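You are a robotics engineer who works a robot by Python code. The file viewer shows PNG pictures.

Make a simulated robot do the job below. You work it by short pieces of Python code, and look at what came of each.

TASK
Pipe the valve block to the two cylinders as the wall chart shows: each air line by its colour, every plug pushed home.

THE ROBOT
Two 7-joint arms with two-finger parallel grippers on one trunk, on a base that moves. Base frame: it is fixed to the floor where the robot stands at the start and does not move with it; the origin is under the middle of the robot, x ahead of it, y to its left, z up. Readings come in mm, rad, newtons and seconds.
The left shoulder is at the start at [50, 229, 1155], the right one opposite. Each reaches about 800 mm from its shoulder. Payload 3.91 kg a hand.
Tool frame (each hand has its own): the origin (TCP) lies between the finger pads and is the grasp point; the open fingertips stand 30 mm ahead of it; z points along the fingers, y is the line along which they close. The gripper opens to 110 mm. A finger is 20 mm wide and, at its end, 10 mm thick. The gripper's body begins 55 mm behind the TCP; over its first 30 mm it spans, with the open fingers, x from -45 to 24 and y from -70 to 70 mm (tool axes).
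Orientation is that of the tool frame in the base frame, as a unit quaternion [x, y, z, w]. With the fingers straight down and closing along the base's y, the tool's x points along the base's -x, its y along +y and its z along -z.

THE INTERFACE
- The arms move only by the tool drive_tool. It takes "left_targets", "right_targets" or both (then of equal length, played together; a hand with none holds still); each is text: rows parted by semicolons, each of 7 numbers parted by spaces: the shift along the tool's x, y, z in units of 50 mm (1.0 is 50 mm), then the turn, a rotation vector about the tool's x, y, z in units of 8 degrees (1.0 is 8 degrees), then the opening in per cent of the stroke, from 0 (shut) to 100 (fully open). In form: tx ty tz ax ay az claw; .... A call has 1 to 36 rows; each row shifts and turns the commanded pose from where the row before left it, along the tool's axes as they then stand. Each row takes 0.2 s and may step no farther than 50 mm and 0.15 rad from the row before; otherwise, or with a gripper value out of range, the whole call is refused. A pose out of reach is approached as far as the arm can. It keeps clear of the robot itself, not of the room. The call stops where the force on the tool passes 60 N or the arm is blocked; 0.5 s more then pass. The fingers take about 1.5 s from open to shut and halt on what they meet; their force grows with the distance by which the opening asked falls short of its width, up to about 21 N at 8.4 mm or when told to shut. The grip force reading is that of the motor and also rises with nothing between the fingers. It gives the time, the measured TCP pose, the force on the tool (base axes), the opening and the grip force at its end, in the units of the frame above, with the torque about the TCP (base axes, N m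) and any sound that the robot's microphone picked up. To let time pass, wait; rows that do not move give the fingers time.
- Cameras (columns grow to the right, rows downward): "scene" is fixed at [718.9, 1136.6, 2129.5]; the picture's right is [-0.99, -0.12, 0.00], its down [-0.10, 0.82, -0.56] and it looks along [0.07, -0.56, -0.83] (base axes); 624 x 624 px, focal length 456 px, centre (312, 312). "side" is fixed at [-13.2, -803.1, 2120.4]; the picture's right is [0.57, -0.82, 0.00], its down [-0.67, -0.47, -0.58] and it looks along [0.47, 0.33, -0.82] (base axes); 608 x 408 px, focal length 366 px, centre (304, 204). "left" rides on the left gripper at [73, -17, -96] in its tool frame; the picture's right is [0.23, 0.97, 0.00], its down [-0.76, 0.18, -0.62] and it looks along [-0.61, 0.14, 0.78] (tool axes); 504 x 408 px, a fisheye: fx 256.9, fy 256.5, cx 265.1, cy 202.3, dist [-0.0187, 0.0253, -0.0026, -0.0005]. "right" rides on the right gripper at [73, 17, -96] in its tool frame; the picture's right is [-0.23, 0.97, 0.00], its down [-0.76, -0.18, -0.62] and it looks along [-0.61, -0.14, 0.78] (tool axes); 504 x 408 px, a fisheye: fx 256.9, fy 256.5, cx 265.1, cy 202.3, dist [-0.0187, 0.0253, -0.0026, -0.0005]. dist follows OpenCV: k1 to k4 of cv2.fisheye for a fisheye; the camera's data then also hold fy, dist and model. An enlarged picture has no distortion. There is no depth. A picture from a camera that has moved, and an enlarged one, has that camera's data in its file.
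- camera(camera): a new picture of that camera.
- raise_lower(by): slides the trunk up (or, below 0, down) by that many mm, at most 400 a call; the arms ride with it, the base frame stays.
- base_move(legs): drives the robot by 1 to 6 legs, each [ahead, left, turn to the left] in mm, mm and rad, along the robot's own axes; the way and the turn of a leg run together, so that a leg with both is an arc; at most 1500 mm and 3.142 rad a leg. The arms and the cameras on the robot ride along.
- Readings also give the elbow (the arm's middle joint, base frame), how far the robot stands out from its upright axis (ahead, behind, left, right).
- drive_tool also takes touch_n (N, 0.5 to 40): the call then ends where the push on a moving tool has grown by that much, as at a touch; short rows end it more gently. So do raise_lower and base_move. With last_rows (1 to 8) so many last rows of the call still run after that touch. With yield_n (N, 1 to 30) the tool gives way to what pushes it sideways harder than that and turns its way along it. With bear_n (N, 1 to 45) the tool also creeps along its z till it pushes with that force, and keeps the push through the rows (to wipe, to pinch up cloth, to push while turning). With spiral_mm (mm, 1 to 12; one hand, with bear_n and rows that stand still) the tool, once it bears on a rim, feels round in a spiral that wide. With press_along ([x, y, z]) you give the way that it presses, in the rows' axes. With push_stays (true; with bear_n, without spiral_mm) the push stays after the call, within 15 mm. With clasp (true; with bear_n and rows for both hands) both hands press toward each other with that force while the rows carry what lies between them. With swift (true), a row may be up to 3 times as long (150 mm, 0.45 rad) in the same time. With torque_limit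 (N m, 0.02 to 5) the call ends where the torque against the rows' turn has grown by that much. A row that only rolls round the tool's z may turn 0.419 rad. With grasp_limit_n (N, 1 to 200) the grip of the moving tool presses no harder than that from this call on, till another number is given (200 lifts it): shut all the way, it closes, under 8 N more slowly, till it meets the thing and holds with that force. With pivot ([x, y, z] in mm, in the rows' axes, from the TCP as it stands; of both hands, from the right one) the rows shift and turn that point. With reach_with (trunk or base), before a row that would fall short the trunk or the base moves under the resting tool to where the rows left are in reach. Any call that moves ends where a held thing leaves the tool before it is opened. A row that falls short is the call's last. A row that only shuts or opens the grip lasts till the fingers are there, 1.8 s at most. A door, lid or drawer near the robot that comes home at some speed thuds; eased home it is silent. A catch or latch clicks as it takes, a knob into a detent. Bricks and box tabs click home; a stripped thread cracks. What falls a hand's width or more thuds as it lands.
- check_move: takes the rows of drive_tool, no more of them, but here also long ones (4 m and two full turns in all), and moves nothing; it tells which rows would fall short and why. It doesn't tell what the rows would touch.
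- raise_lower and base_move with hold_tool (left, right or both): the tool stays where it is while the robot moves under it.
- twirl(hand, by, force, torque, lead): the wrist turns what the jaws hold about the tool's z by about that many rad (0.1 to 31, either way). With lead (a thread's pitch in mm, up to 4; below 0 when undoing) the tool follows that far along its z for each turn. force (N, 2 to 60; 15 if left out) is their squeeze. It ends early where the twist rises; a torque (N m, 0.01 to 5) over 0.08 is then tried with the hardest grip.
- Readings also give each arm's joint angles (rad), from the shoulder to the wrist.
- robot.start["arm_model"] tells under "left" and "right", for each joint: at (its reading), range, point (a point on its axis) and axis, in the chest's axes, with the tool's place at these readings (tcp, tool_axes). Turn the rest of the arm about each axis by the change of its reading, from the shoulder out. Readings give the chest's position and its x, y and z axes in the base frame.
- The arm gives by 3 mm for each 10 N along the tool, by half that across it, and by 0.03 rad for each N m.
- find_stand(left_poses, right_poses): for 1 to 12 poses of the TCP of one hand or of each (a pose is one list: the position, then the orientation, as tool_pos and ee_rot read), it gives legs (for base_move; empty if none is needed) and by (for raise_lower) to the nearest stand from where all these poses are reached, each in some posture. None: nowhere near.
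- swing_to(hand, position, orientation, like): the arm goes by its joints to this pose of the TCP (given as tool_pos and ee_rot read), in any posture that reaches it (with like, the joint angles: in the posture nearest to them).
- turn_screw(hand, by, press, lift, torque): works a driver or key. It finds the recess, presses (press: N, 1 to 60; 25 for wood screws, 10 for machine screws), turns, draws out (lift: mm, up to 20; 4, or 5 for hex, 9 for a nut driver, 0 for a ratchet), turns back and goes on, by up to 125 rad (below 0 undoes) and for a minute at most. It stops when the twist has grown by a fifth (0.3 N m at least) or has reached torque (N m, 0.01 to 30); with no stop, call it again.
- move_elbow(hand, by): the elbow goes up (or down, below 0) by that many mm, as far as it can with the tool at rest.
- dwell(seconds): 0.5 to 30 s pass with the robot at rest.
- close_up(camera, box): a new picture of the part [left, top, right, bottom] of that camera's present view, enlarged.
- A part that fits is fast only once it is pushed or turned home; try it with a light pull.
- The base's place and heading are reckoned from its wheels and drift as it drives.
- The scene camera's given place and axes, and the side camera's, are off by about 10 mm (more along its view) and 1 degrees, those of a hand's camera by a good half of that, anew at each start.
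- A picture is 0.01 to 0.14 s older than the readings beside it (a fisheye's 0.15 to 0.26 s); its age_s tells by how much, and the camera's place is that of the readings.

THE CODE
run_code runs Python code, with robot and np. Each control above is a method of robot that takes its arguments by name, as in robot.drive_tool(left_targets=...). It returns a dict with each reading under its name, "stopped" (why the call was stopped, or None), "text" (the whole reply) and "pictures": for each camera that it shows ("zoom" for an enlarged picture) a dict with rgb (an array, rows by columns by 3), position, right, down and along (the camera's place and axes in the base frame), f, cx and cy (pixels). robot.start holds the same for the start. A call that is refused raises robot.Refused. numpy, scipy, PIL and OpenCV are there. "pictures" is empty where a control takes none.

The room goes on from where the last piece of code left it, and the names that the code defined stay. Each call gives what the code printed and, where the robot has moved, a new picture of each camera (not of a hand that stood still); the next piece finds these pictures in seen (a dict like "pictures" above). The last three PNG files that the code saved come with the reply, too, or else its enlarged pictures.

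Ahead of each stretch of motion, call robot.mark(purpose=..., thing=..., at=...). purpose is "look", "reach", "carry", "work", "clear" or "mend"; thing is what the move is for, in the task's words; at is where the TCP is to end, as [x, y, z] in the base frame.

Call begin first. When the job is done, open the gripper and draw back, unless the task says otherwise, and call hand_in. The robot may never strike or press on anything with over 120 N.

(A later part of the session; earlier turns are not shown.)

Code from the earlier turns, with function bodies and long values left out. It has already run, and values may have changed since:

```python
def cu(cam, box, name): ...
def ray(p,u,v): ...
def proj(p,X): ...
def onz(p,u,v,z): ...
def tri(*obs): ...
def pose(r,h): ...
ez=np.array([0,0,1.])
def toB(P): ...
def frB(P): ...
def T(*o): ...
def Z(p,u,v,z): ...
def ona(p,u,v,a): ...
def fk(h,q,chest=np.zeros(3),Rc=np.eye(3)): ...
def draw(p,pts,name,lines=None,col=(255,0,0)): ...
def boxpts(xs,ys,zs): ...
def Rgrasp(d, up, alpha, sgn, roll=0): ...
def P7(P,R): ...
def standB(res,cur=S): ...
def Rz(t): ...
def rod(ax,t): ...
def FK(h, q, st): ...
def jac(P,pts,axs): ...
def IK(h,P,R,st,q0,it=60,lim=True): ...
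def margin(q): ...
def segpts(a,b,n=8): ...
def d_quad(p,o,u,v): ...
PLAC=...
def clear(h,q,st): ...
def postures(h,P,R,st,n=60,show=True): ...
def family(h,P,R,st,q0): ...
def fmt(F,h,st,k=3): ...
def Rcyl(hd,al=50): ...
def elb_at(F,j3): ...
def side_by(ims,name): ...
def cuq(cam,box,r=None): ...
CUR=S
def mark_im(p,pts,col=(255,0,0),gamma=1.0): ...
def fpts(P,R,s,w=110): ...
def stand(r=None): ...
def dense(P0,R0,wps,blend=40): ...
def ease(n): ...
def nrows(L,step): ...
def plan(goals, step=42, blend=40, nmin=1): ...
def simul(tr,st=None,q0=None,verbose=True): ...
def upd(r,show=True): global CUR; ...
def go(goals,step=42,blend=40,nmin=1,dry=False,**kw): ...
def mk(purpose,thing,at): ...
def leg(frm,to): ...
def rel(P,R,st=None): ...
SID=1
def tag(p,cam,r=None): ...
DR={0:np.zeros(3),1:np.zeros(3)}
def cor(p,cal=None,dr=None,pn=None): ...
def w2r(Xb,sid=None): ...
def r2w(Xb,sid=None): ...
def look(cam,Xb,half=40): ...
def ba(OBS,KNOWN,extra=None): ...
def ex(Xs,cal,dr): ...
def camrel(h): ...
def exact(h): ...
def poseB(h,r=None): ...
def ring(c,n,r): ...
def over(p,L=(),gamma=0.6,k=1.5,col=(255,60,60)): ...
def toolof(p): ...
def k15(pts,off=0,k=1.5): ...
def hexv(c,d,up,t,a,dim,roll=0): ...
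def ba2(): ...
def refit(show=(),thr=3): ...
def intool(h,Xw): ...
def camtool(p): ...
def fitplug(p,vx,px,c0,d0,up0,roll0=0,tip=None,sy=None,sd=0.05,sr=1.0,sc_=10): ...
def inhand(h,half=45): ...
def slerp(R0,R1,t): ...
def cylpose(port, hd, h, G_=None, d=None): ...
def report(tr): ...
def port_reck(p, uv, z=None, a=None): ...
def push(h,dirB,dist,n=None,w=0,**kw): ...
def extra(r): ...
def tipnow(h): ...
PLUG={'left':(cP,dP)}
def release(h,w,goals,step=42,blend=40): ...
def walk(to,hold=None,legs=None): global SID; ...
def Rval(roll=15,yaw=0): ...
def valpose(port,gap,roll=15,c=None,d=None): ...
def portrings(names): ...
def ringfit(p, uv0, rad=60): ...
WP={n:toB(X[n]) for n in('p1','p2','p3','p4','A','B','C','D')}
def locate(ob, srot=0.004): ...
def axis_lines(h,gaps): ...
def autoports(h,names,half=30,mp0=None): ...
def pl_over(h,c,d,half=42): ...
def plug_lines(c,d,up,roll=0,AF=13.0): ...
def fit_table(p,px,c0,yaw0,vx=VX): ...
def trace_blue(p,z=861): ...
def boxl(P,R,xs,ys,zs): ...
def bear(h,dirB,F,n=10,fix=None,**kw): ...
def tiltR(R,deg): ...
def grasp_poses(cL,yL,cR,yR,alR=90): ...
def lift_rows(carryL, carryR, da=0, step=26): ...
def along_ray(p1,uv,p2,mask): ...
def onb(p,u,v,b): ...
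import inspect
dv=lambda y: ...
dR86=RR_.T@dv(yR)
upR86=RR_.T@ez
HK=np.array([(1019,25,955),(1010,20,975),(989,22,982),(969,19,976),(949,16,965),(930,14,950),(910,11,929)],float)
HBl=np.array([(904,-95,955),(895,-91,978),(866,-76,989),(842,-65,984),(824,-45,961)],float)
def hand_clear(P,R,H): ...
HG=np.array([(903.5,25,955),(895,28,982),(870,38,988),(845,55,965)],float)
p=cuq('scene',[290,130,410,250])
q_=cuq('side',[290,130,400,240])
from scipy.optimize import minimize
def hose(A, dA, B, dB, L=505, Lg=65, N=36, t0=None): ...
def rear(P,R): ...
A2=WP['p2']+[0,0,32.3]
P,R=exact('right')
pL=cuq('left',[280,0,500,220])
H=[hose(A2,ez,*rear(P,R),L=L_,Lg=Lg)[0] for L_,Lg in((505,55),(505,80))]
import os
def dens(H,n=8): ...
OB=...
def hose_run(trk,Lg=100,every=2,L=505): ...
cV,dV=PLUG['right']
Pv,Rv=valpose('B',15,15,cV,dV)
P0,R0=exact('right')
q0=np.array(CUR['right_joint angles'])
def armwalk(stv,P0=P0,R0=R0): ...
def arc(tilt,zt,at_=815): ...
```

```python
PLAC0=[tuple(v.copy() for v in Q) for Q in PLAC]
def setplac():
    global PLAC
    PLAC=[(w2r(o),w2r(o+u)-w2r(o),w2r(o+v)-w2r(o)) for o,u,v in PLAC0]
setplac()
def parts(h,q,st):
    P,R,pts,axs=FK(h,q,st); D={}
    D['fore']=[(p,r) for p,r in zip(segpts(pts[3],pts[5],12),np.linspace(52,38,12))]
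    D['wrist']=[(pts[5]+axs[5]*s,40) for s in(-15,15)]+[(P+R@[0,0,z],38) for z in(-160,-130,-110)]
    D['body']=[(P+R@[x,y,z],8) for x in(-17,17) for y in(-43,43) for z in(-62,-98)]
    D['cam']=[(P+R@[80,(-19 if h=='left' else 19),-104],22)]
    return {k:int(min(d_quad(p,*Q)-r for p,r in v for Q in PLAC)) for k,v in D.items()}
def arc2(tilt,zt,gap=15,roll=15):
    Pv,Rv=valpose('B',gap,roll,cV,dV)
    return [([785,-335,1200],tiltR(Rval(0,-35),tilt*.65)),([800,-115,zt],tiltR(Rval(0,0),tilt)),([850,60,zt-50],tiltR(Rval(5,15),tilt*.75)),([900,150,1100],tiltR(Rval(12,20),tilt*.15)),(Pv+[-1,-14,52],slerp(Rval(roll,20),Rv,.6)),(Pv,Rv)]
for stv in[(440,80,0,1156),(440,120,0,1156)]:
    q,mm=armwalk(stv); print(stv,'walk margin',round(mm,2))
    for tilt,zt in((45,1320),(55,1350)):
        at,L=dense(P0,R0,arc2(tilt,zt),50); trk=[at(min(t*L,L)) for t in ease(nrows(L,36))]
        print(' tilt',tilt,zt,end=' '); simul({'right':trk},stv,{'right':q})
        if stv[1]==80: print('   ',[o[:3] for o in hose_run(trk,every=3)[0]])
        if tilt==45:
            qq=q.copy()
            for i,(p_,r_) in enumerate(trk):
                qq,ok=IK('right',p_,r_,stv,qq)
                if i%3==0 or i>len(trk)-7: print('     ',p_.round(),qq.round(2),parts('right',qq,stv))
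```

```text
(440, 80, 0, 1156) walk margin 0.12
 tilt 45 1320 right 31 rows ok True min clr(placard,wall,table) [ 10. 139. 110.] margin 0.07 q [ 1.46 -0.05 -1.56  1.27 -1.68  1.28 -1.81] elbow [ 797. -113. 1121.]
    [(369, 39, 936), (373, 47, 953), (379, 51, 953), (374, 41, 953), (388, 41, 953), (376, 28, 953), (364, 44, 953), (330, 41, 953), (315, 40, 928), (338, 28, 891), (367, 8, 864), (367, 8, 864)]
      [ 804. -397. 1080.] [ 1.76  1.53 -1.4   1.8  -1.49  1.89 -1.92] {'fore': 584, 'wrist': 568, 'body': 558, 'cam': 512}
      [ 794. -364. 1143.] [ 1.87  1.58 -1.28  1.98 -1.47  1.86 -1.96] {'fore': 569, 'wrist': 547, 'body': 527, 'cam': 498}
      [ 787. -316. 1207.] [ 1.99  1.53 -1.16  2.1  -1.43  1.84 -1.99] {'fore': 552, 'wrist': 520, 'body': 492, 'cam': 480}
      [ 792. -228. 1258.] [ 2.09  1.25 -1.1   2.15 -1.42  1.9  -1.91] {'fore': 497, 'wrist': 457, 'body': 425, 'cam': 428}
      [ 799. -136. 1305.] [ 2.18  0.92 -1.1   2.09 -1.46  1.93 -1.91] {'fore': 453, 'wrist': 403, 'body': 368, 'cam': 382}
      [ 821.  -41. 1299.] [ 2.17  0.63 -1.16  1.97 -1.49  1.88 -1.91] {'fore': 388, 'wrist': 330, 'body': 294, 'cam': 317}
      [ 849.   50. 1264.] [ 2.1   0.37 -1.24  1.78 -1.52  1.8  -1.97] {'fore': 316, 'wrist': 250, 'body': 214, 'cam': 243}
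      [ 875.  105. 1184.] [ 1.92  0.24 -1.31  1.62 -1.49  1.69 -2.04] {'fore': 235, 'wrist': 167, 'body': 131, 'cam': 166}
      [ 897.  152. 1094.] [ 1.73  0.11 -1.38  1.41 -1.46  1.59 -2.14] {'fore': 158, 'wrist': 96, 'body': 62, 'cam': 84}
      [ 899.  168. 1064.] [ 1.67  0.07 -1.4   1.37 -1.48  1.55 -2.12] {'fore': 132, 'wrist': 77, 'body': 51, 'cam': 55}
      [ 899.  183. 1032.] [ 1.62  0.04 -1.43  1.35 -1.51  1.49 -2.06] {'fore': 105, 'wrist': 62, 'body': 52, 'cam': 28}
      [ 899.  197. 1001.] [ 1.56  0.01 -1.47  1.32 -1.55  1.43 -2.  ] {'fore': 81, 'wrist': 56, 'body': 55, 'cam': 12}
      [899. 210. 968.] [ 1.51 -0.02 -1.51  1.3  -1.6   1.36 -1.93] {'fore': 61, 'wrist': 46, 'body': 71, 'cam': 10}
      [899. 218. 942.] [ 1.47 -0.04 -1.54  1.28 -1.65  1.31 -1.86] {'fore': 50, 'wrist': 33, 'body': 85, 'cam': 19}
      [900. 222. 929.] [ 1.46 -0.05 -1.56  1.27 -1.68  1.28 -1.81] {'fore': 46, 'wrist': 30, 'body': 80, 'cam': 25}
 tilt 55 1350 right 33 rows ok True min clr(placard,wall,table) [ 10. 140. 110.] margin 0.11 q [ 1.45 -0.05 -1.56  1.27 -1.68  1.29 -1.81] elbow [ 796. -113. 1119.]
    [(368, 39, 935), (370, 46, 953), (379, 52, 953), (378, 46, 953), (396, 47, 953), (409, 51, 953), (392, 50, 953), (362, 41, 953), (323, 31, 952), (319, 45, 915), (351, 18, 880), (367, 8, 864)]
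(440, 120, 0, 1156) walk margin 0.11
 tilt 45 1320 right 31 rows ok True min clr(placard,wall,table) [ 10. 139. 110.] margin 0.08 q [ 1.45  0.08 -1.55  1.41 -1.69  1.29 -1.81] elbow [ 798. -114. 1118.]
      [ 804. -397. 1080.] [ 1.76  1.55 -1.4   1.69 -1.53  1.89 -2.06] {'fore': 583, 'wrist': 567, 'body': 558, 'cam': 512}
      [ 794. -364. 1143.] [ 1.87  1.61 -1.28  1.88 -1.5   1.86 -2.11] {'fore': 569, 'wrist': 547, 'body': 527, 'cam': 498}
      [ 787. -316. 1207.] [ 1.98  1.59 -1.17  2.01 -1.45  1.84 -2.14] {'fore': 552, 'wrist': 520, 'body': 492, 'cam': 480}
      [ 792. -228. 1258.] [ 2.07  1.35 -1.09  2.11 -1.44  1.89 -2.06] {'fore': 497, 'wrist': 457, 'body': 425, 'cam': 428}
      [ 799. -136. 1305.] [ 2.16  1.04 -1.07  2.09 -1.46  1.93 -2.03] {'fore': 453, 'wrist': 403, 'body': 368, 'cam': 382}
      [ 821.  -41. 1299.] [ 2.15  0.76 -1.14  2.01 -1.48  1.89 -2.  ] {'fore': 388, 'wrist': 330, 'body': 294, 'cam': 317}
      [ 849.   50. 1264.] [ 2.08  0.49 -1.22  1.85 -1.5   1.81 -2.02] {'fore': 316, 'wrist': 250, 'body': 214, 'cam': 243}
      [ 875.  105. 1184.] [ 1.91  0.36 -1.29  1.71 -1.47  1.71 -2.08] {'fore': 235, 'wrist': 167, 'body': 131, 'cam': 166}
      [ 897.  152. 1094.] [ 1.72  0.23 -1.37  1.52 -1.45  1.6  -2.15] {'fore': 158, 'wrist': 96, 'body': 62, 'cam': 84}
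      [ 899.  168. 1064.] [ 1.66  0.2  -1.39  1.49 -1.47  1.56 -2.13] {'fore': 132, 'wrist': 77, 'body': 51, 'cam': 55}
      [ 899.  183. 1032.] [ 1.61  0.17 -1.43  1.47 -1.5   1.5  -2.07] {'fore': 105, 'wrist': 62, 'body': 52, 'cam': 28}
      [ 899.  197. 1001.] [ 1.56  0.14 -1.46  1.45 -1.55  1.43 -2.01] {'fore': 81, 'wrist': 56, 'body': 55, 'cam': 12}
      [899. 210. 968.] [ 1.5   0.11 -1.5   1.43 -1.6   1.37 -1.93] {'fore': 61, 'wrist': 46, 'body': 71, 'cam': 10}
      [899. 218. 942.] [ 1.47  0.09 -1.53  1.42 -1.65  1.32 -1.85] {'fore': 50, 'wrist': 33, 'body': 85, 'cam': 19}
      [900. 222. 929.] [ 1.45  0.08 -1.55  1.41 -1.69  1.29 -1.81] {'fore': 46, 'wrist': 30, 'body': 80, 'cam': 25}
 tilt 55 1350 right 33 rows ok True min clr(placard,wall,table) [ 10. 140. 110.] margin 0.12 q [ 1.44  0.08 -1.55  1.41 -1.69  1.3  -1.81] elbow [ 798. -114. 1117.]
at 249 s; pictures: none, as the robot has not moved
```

```python
def arc3(tilt=50,zt=1330,gap=13,roll=15):
    Pv,Rv=valpose('B',gap,roll,cV,dV); Y=lambda d:Rz(np.radians(d))
    return [([785,-335,1200],tiltR(Rval(0,-35),tilt*.65)),([800,-115,zt],tiltR(Rval(0,0),tilt)),([850,55,zt-50],tiltR(Rval(5,15),tilt*.75)),([902,145,1095],tiltR(Rval(12,24),tilt*.12)),(Pv+[4,-24,55],Y(22)@Rv),(Pv,Rv)]
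stv=(442,100,0.3,1156); q,mm=armwalk(stv)
at,L=dense(P0,R0,arc3(),40); trk=[at(min(t*L,L)) for t in np.linspace(0,1,90)]
simul({'right':trk},stv,{'right':q})
mk('carry','red air line',P0)
r=walk(stv,hold='right')
```

```text
right 90 rows ok True min clr(placard,wall,table) [ 23. 125. 110.] margin 0.1 q [ 1.45  0.02 -1.55  1.35 -1.69  1.29 -1.8 ] elbow [ 801. -114. 1118.]
stopped: None t 258.6 stand [ 443.2   88.1    0.4 1159.3]
  left [ 771.9  491.6 1204.1] F [-0.2 -0.1 -0.7] w 30.0 g 0.1 q [ 2.08  1.73 -1.27  2.11 -1.24  1.62 -0.09] elbow [ 461.  625. 1150.]
  right [ 807.6 -412.9 1071.9] F [ 0.1 -0.7  0.3] w 13.8 g 21.4 q [ 1.64  1.54 -1.31  1.72 -1.52  1.89 -1.98] elbow [ 521. -453. 1166.]
[421.0, 295.0, 597.0, 590.0]
at 259 s; pictures: scene, right, left, side
```

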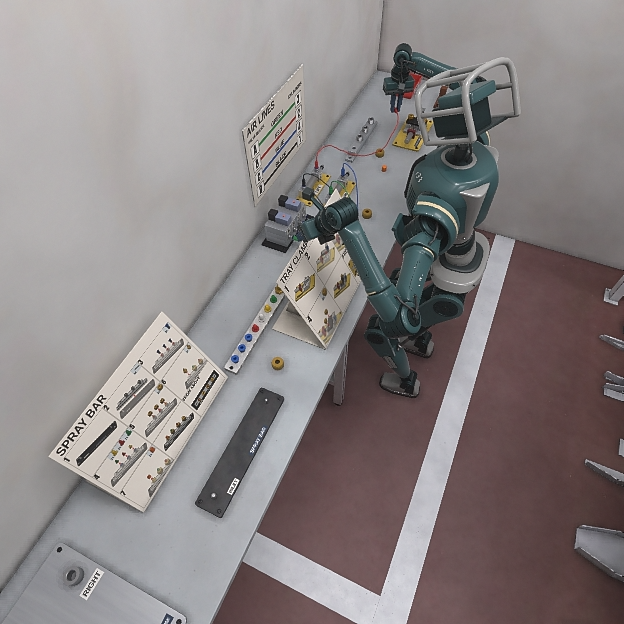

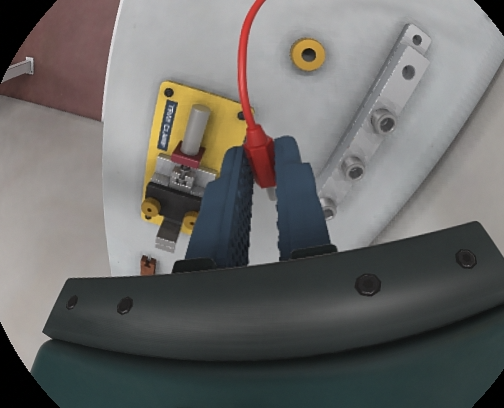

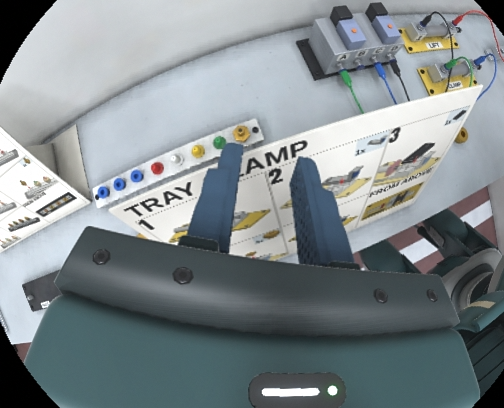

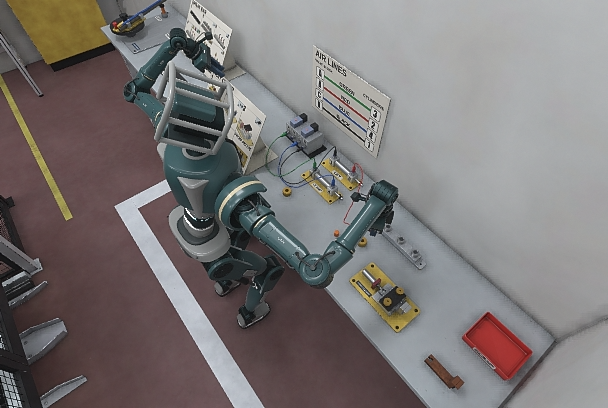

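```python
pb=look('left',WP['B']+[-10,0,0],20); h2=inhand('right')
side_by([over(pb,portrings(['B'])),over(h2)],'a.png')
ob=autoports('left',['B'],16)
for p,n,uv in ob: print(n,uv,port_reck(p,uv,z=904.2),w2r(WP[n]))
P,R=exact('right'); c,d=PLUG['right']; L=[[r2w(v) for v in l] for l in plug_lines(P+R@c,R@d,R@upR86)]+[[r2w(P+R@(c+d*t)) for t in(-21,25.8)]]
s1=cuq('scene',[380,95,410,125]); s2=cuq('side',[358,213,388,243]); side_by([over(s1,L,k=1.2,col=(0,255,255)),over(s2,L,k=1.8,col=(0,255,255))],'b.png')
```

```text
B [241.445 256.62 ] [944.358 228.248 904.2  ] [941.149 228.429 904.185]
at 259 s; pictures: a.png, c.png, b.png
```

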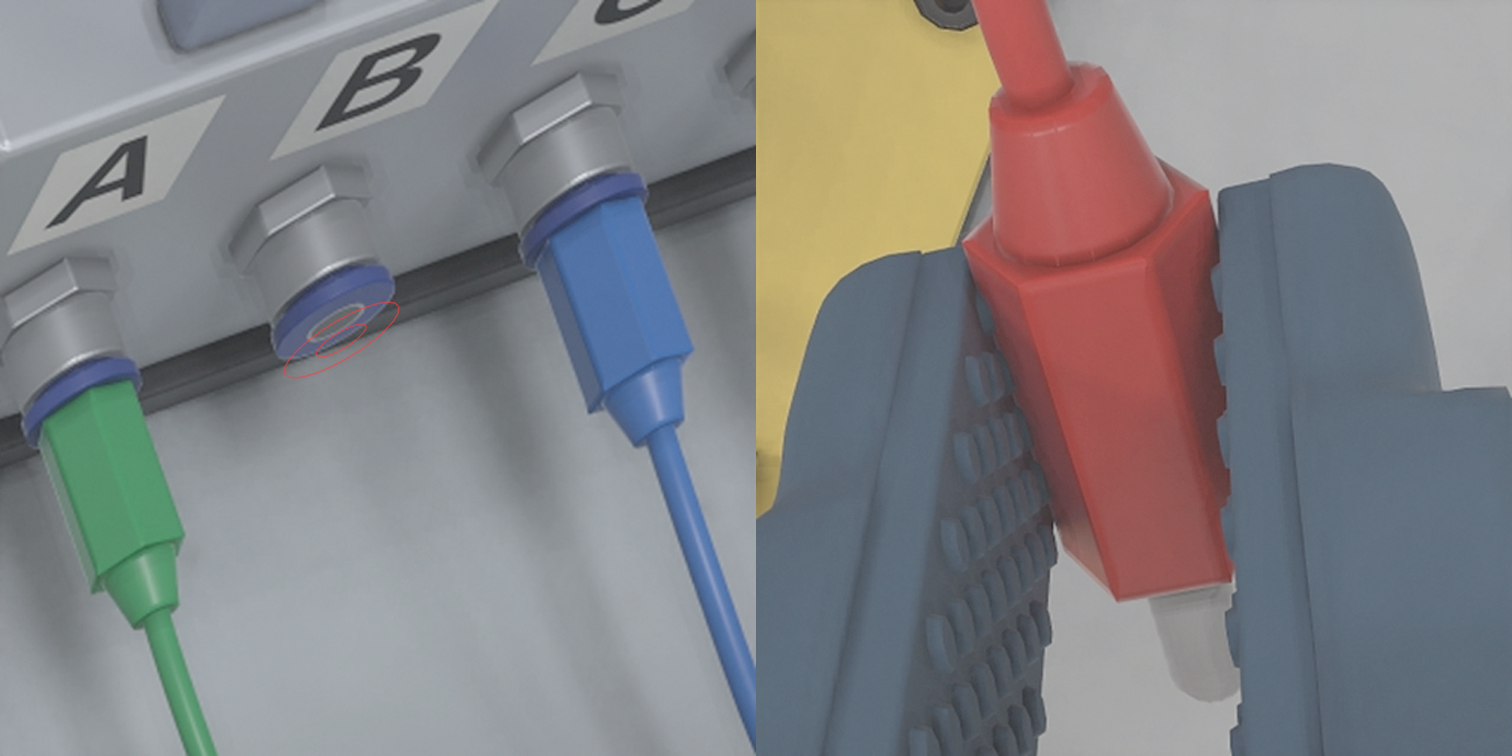

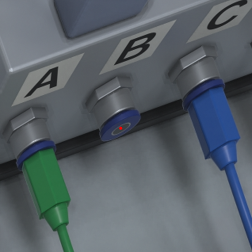

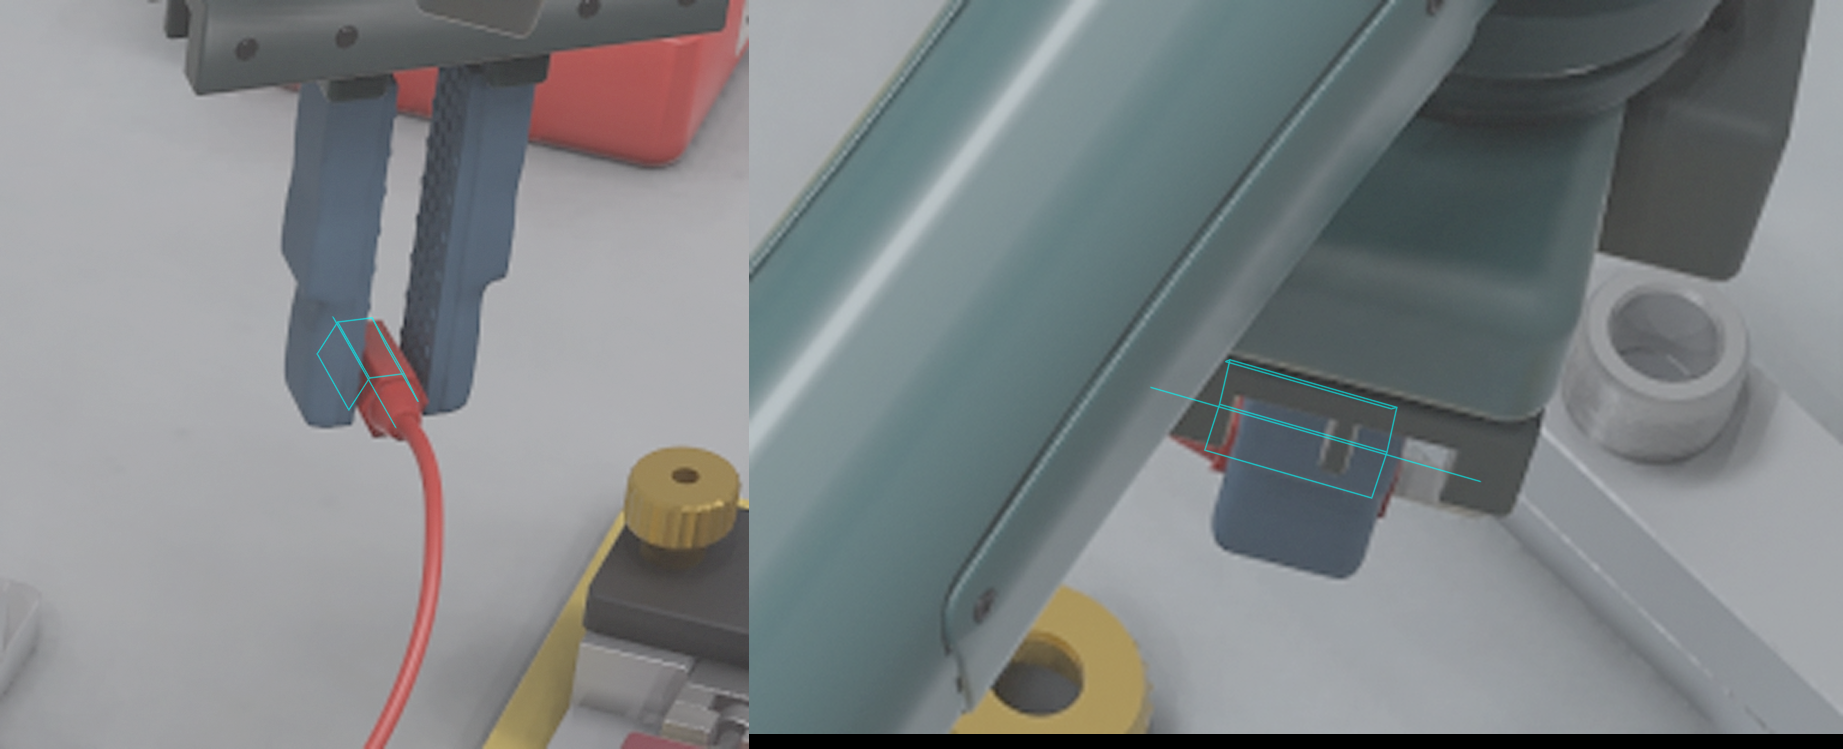

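```python
Br=port_reck(ob[0][0],ob[0][2],z=904.2)
e=frB(WP['B'])-frB(r2w(Br)); DR[SID]=DR[SID]+np.r_[e[:2],0]; setplac(); print(w2r(WP['B']))
wps=arc3(); Pv,Rv=wps[-1]; print(Pv)
G={'right':(wps,0)}
tr=go(G,step=34,blend=40,dry=True)
print([o[:3] for o in hose_run(tr['right'],every=3)[0]])
qq=np.array(CUR['right_joint angles'])
for i,(p_,r_) in enumerate(tr['right']):
    qq,ok=IK('right',p_,r_,stand(),qq)
    if i>len(tr['right'])-9: print(p_.round(),'plug',(r2w(p_+r_@cV)).round(),parts('right',qq,stand()))
```

```text
[944.358 228.248 904.185]
[904.727 221.607 928.538]
right 35 rows ok True min clr(placard,wall,table) [ 23. 123. 110.] margin 0.04 q [ 1.4  -0.02 -1.49  1.3  -1.75  1.33 -1.82] elbow [ 800. -113. 1107.]
every row is in reach
[(377, 46, 939), (376, 49, 953), (383, 53, 953), (377, 44, 953), (388, 42, 953), (395, 39, 953), (377, 39, 953), (350, 46, 953), (316, 34, 948), (310, 34, 913), (336, 37, 879), (362, 11, 865), (366, 8, 863)]
[ 904.  162. 1059.] plug [ 900.  180. 1034.] {'fore': 135, 'wrist': 82, 'body': 54, 'cam': 67}
[ 906.  176. 1029.] plug [ 901.  194. 1004.] {'fore': 112, 'wrist': 71, 'body': 56, 'cam': 48}
[ 907.  189. 1001.] plug [903. 208. 976.] {'fore': 94, 'wrist': 68, 'body': 58, 'cam': 38}
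[908. 200. 978.] plug [903. 219. 954.] {'fore': 81, 'wrist': 66, 'body': 68, 'cam': 31}
[907. 207. 961.] plug [903. 226. 937.] {'fore': 69, 'wrist': 53, 'body': 77, 'cam': 25}
[906. 214. 946.] plug [903. 233. 922.] {'fore': 58, 'wrist': 42, 'body': 84, 'cam': 23}
[905. 219. 934.] plug [902. 238. 910.] {'fore': 51, 'wrist': 34, 'body': 84, 'cam': 25}
[905. 222. 929.] plug [902. 241. 904.] {'fore': 48, 'wrist': 32, 'body': 82, 'cam': 27}
at 259 s; pictures: scene, side
```

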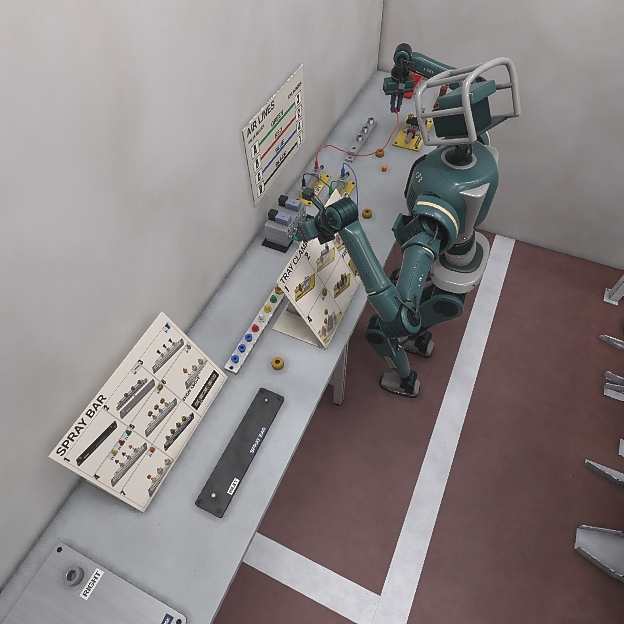

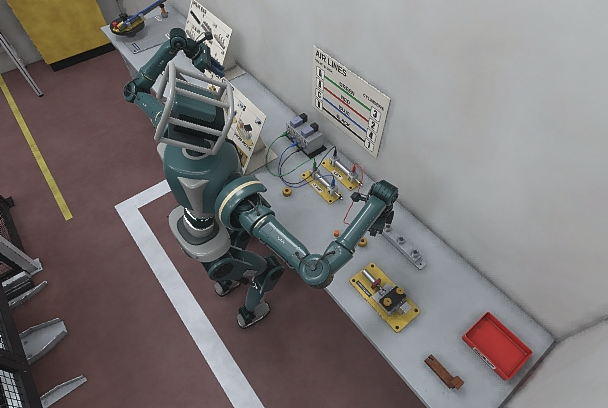

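```python
mk('carry','red air line',Pv)
r=go(G,step=34,blend=40); extra(r)
print(tipnow('right')-w2r(WP['B']))
h2=inhand('right',55); q_=cuq('side',[265,110,375,210]); side_by([over(h2,axis_lines('right',[(13,3.6),(13,8.3)])),over(q_,k=1.8)],'a.png')
```

```text
right 35 rows ok True min clr(placard,wall,table) [ 23. 123. 110.] margin 0.04 q [ 1.4  -0.02 -1.49  1.3  -1.75  1.33 -1.82] elbow [ 800. -113. 1107.]
stopped: None t 266.1 stand [ 443.4   90.     0.4 1162.4]
  left [ 771.9  491.7 1204. ] F [ 0.2 -0.4  0.5] w 30.0 g 0.0 q [ 2.08  1.74 -1.28  2.12 -1.25  1.61 -0.1 ] elbow [ 456.  626. 1149.]
  right [906.6 221.6 926.3] F [-0.7  0.1  0.3] w 13.8 g 21.3 q [ 1.52 -0.01 -1.66  1.3  -1.6   1.2  -1.81] elbow [ 802. -116. 1143.]
  err right [ 1.9  0.  -2.3] [ 0.06 -0.2   0.08]
[-10.752   0.113  -2.168]
at 266 s; pictures: scene, right, side, a.png
```

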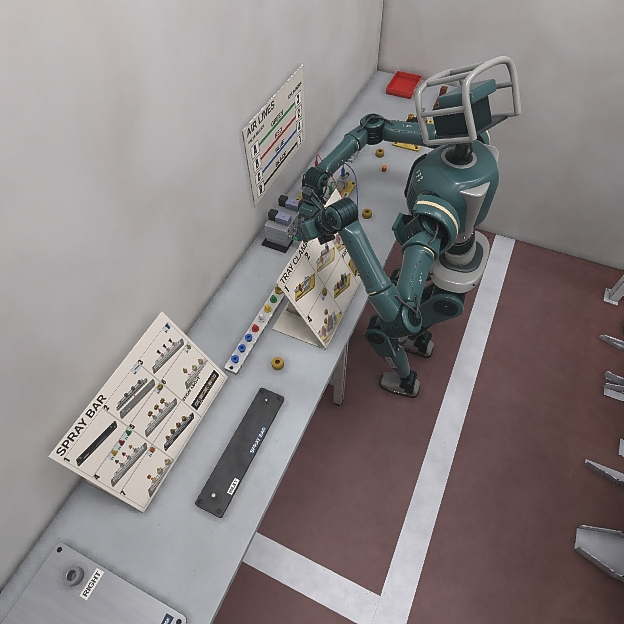

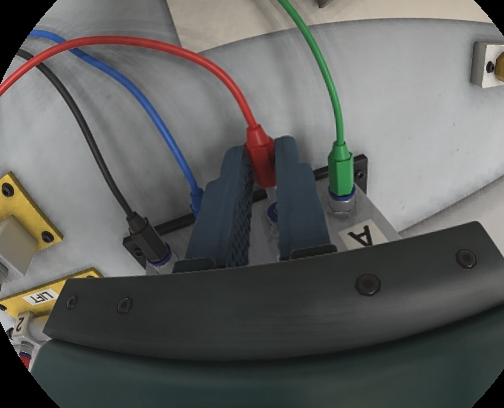

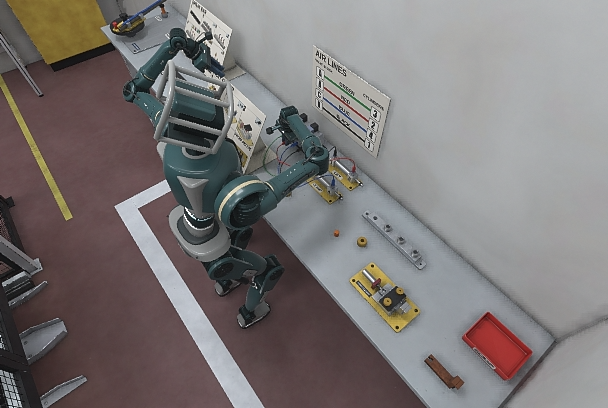

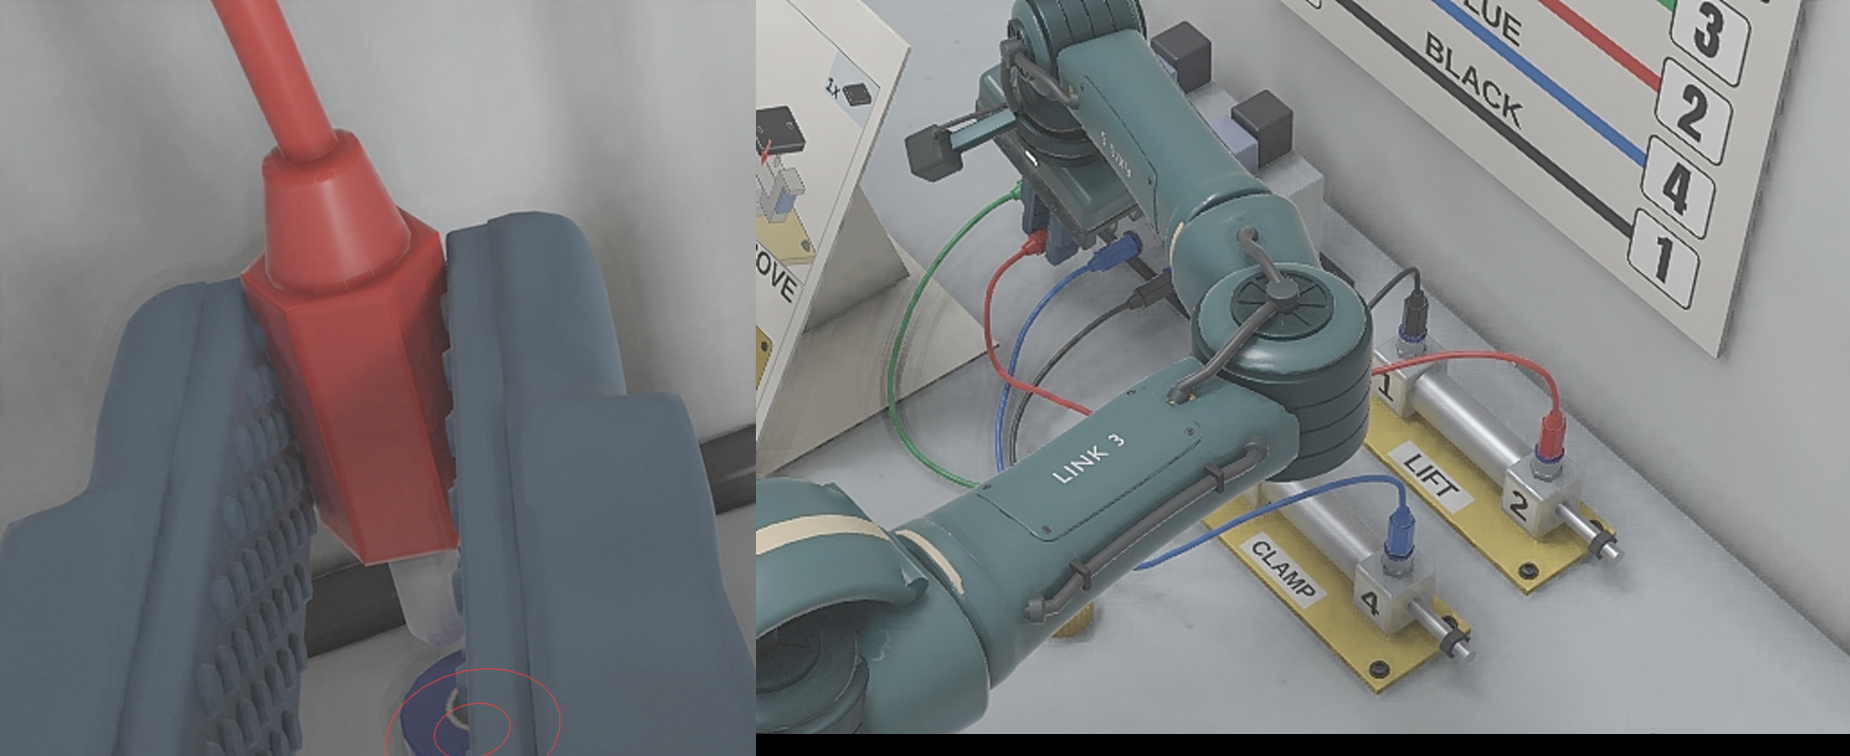

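```python
WP['Ac']=WP['A']-[32.3,0,0]
pB=look('right',WP['B']-[6,0,0],22); pA=look('right',WP['A']-[18,0,0],40); pD=look('right',WP['D']-[18,0,0],40); pLf=look('left',WP['B']-[15,0,0],20)
rg=lambda n:[ring(WP[n],[1,0,0],r_) for r_ in(3.6,8.3)]+([ring(WP[n+'c'],[1,0,0],3.3)] if n+'c' in WP else [])
tip=r2w(tipnow('right')); P,R=exact('right'); LT=[[tip,tip-46*(R@dV)]]
side_by([over(pB,rg('B')+LT,col=(0,255,255)),over(pLf,rg('B')+LT,col=(0,255,255))],'a.png'); side_by([over(pA,rg('A'),col=(255,60,60)),over(pD,rg('D'))],'b.png')
```

```text
at 266 s; pictures: a.png, b.png
```

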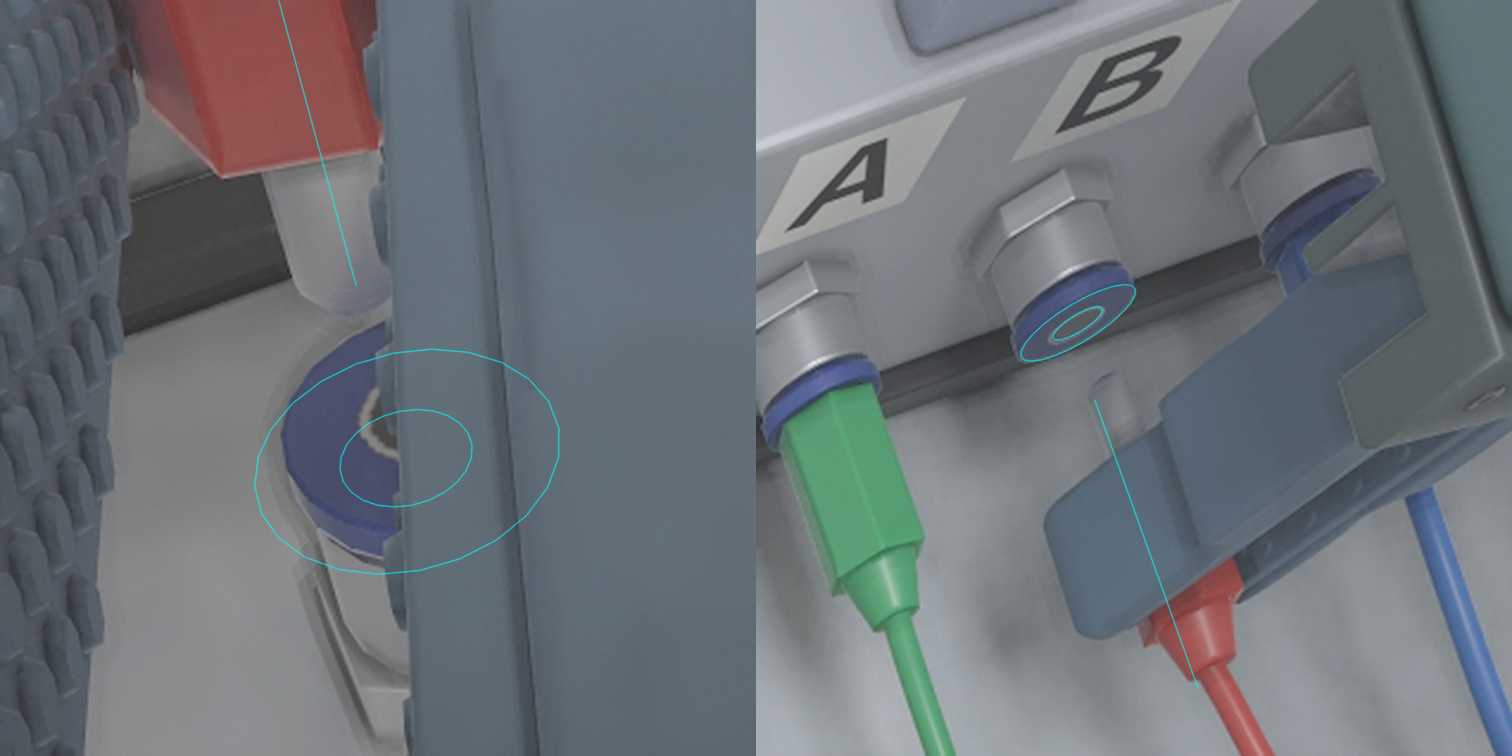

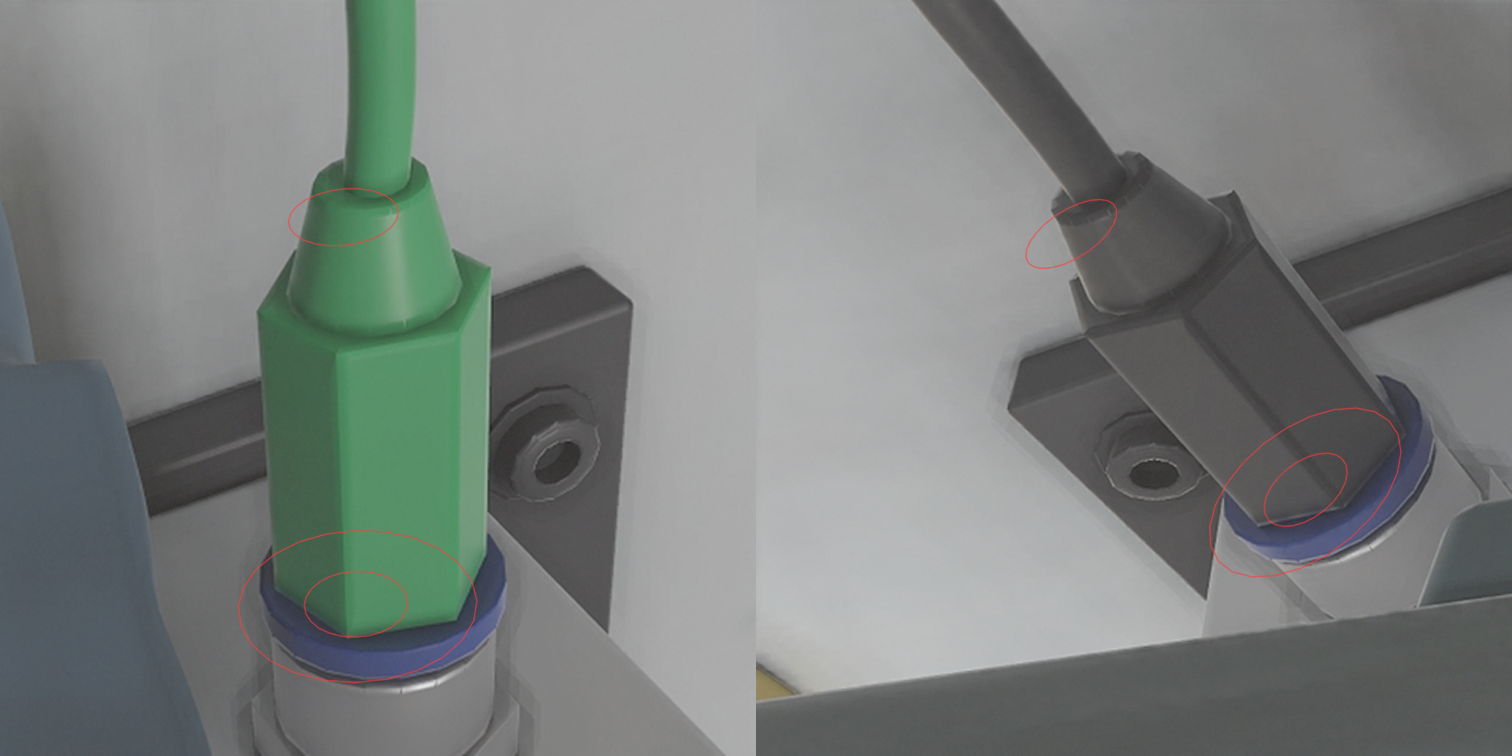

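```python
ob=[(pB,'B',k15([(430,413)])[0]),(pA,'Ac',k15([(371,178)])[0]),(pA,'A',k15([(383,574)])[0]),(pD,'Dc',k15([(1098,188)],756)[0]),(pD,'D',k15([(1325,461)],756)[0])]
mp=locate(ob); tipr=tipnow('right'); print('right cam: port-tip',(mp(WP['B'])-tipr).round(2),'axis',(R@dV).round(3))
# two-view triangulation of port and of tip/cone (differences cancel calibration errors)
uT=k15([(356,286)])[0]
Xp,e1=T((pB,*k15([(430,413)])[0]),(pLf,*k15([(1078,323)],756)[0]))
Xt,e2=T((pB,*uT),(pLf,*k15([(1107,377)],756)[0]))
print('two views: port-tip',(Xp-Xt).round(2),e1,e2)
h2=inhand('right'); c,d,u=fitplug(h2,[(-1,0),(-1,60),(-1,120),(-1,180),(1,60),(1,120),(1,180)],k15([(1210,190),(1147,259),(1021,283),(965,243),(1231,582),(1116,601),(1061,549)],756),cV,dR86,upR86,sy=.3,sc_=1.5,sd=.01)
side_by([over(pB,[ring(r2w(mp(WP['B'])),[1,0,0],r_) for r_ in(3.6,8.3)],col=(0,255,255)),over(h2,[[r2w(v) for v in l] for l in plug_lines(P+R@cV,R@dV,R@upR86)],col=(0,255,255))],'a.png')
```

```text
shift [-1.38  2.37 -1.16] rot [ 0.32 -0.5  -0.21] sd [0.09 0.08 0.1 ] res [ 4.2  0.1 -0.9  0.7 -2.2 -0.4 -1.9  2.6 -0.5 -3.6]
right cam: port-tip [9.4  2.23 1.21] axis [1.    0.001 0.003]
two views: port-tip [8.82 1.97 1.19] [1.2, 1.2] [1.5, 1.5]
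plug in tool [ 0.28  0.18 25.12] dir [-0.998 -0.003  0.057] alpha 86.7 roll 0.3 rms 0.55
at 266 s; pictures: a.png
```

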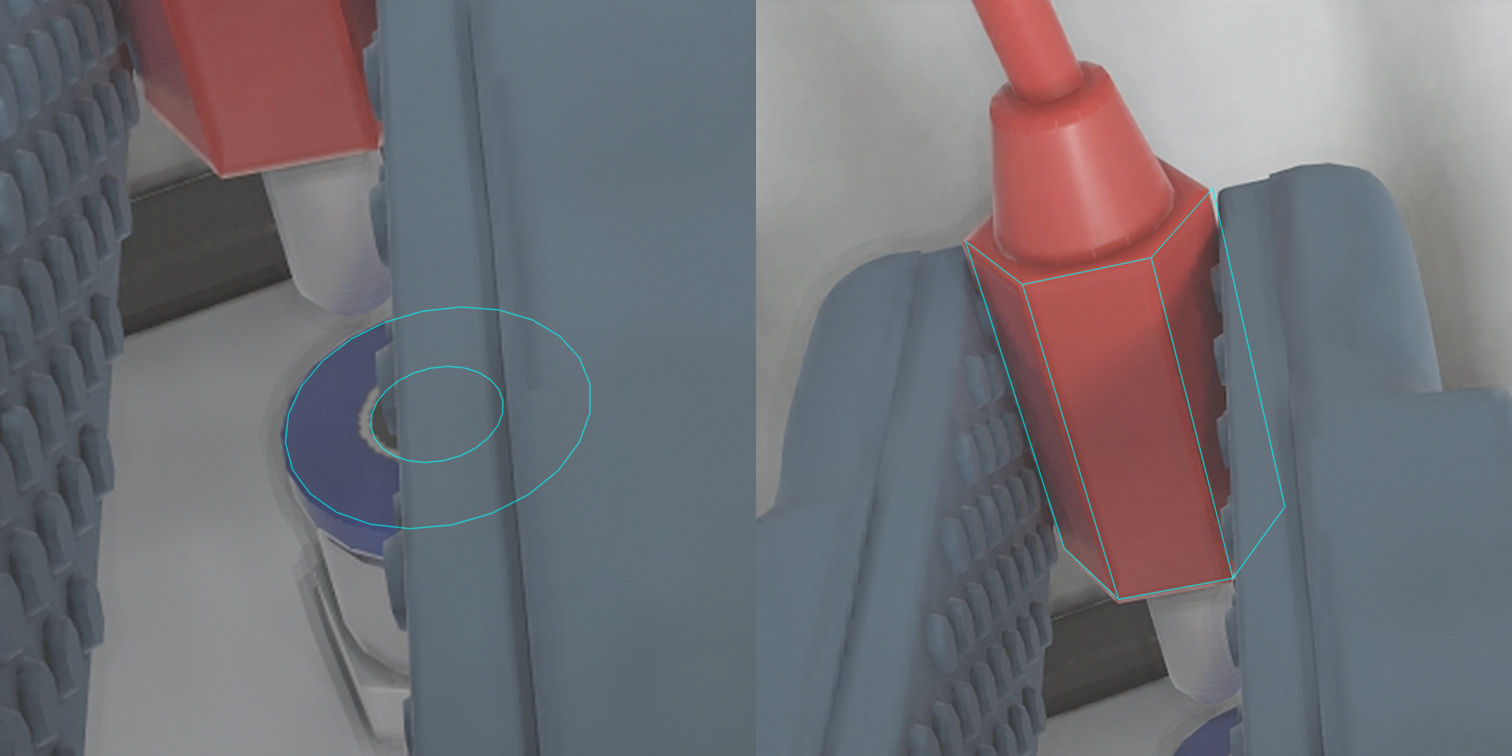

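```python
tgtB=tipr+np.array([9.1,2.05,1.2])
P,R=exact('right'); Pn=P+np.array([5,2.05,1.2])
mk('carry','red air line',Pn)
r=go({'right':([(Pn,R)],0)},step=3,touch_n=5)
upd(robot.dwell(seconds=0.5),False)
print(tipnow('right')-tgtB)
pB=look('right',WP['B']-[6,0,0],22); pLf=look('left',WP['B']-[15,0,0],20); gap=tgtB[0]-tipnow('right')[0]
side_by([over(pB,axis_lines('right',[(gap,3.6),(gap,8.3)]),col=(0,255,255)),over(pLf)],'a.png')
```

```text
right 2 rows ok True min clr(placard,wall,table) [ 32. 135. 108.] margin 0.38 q [ 1.51 -0.03 -1.66  1.27 -1.59  1.2  -1.83] elbow [ 804. -109. 1142.]
stopped: None t 266.8 stand [ 443.4   90.1    0.4 1162.4]
  left [ 771.9  491.8 1204. ] F [ 0.1 -0.2  0.2] w 30.0 g 0.0 q [ 2.08  1.74 -1.28  2.12 -1.25  1.61 -0.1 ] elbow [ 456.  626. 1149.]
  right [912.4 222.2 927.3] F [ 0.2 -1.  -0.1] w 13.8 g 21.0 q [ 1.51 -0.02 -1.66  1.27 -1.59  1.2  -1.83] elbow [ 804. -113. 1143.]
  err right [ 0.8 -1.4 -0.2] [-0.07  0.11  0.03]
[-3.535 -1.284 -0.24 ]
at 267 s; pictures: scene, right, side, a.png
```

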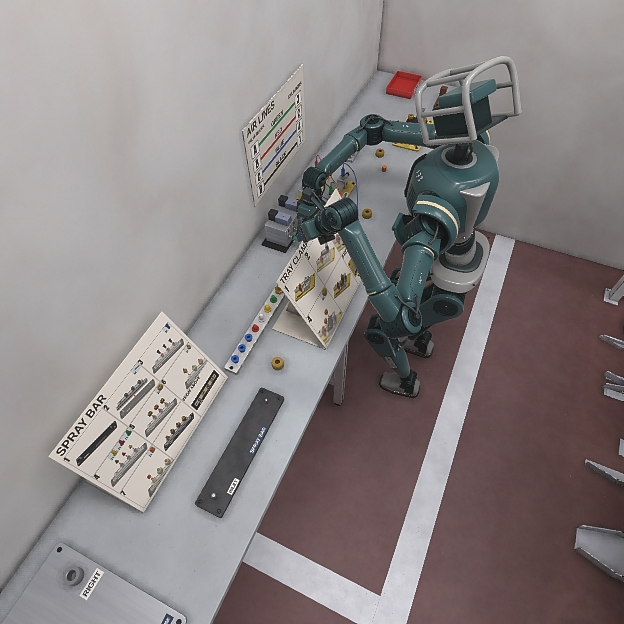

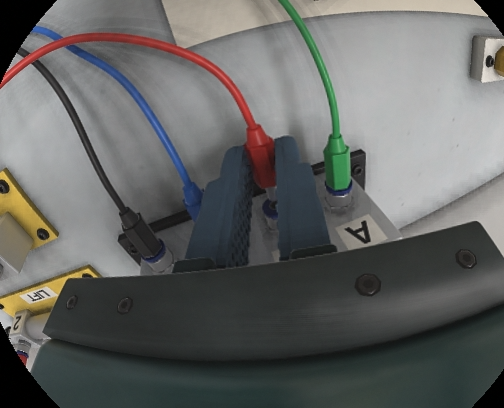

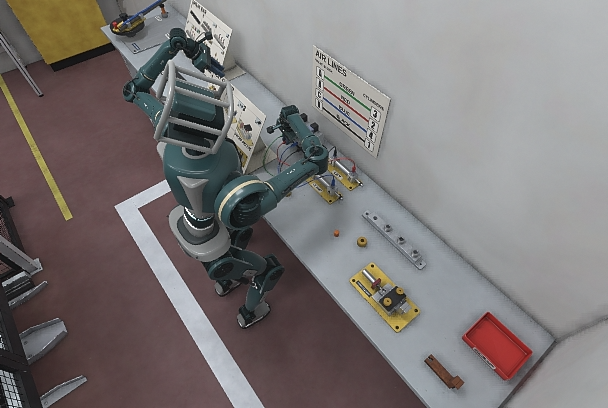

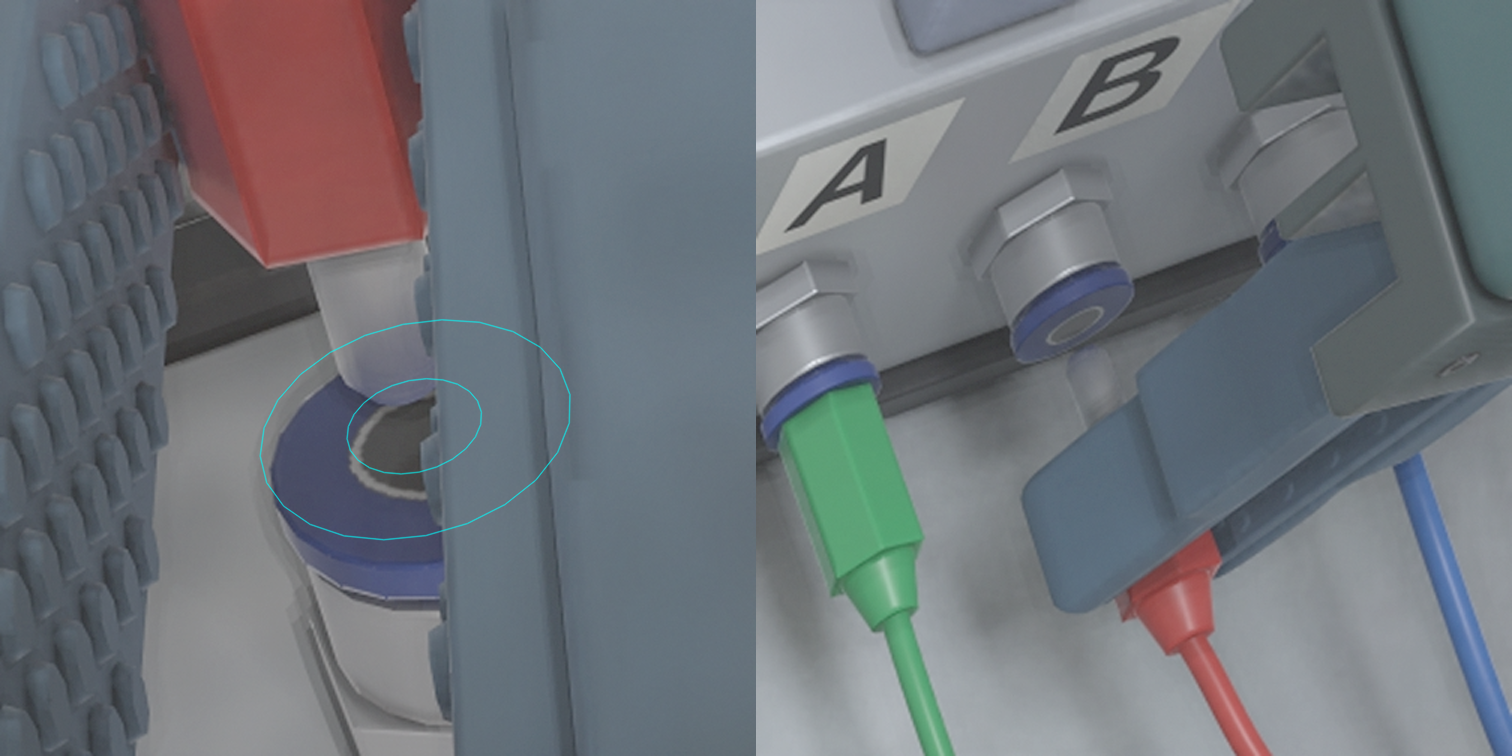

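```python
uT=proj(cor(pB),frB(r2w(tipnow('right'))))
Xp,e1=T((pB,*k15([(425,451)])[0]),(pLf,*k15([(1077,325)],756)[0]))
Xt,e2=T((pB,*uT),(pLf,*k15([(1087,351)],756)[0]))
off=Xp-Xt; print('port-tip',off.round(2))
assert np.abs(off[1:]).max()<1.6
tip0=tipnow('right')
mk('work','red air line plug into valve port B',exact('right')[0]+[18,0,0])
r=bear('right',[1,0,0],18,n=11,fix=[0,off[1],off[2]])
print('depth',(tipnow('right')-tip0-off).round(1))
pB=look('right',WP['B']-[10,0,0],30); pLf=look('left',WP['B']-[15,0,0],20); side_by([over(pB),over(pLf)],'a.png')
```

```text
port-tip [4.22 0.29 0.85]
stopped: None | moved [17.5  0.6  1.8] turn [-0.4  1.   0.2] F [-17.2  -5.2   2.2] w 13.8
  >> heard: snap
depth [12.8  0.3  0.5]
at 270 s; pictures: scene, right, side, a.png
```

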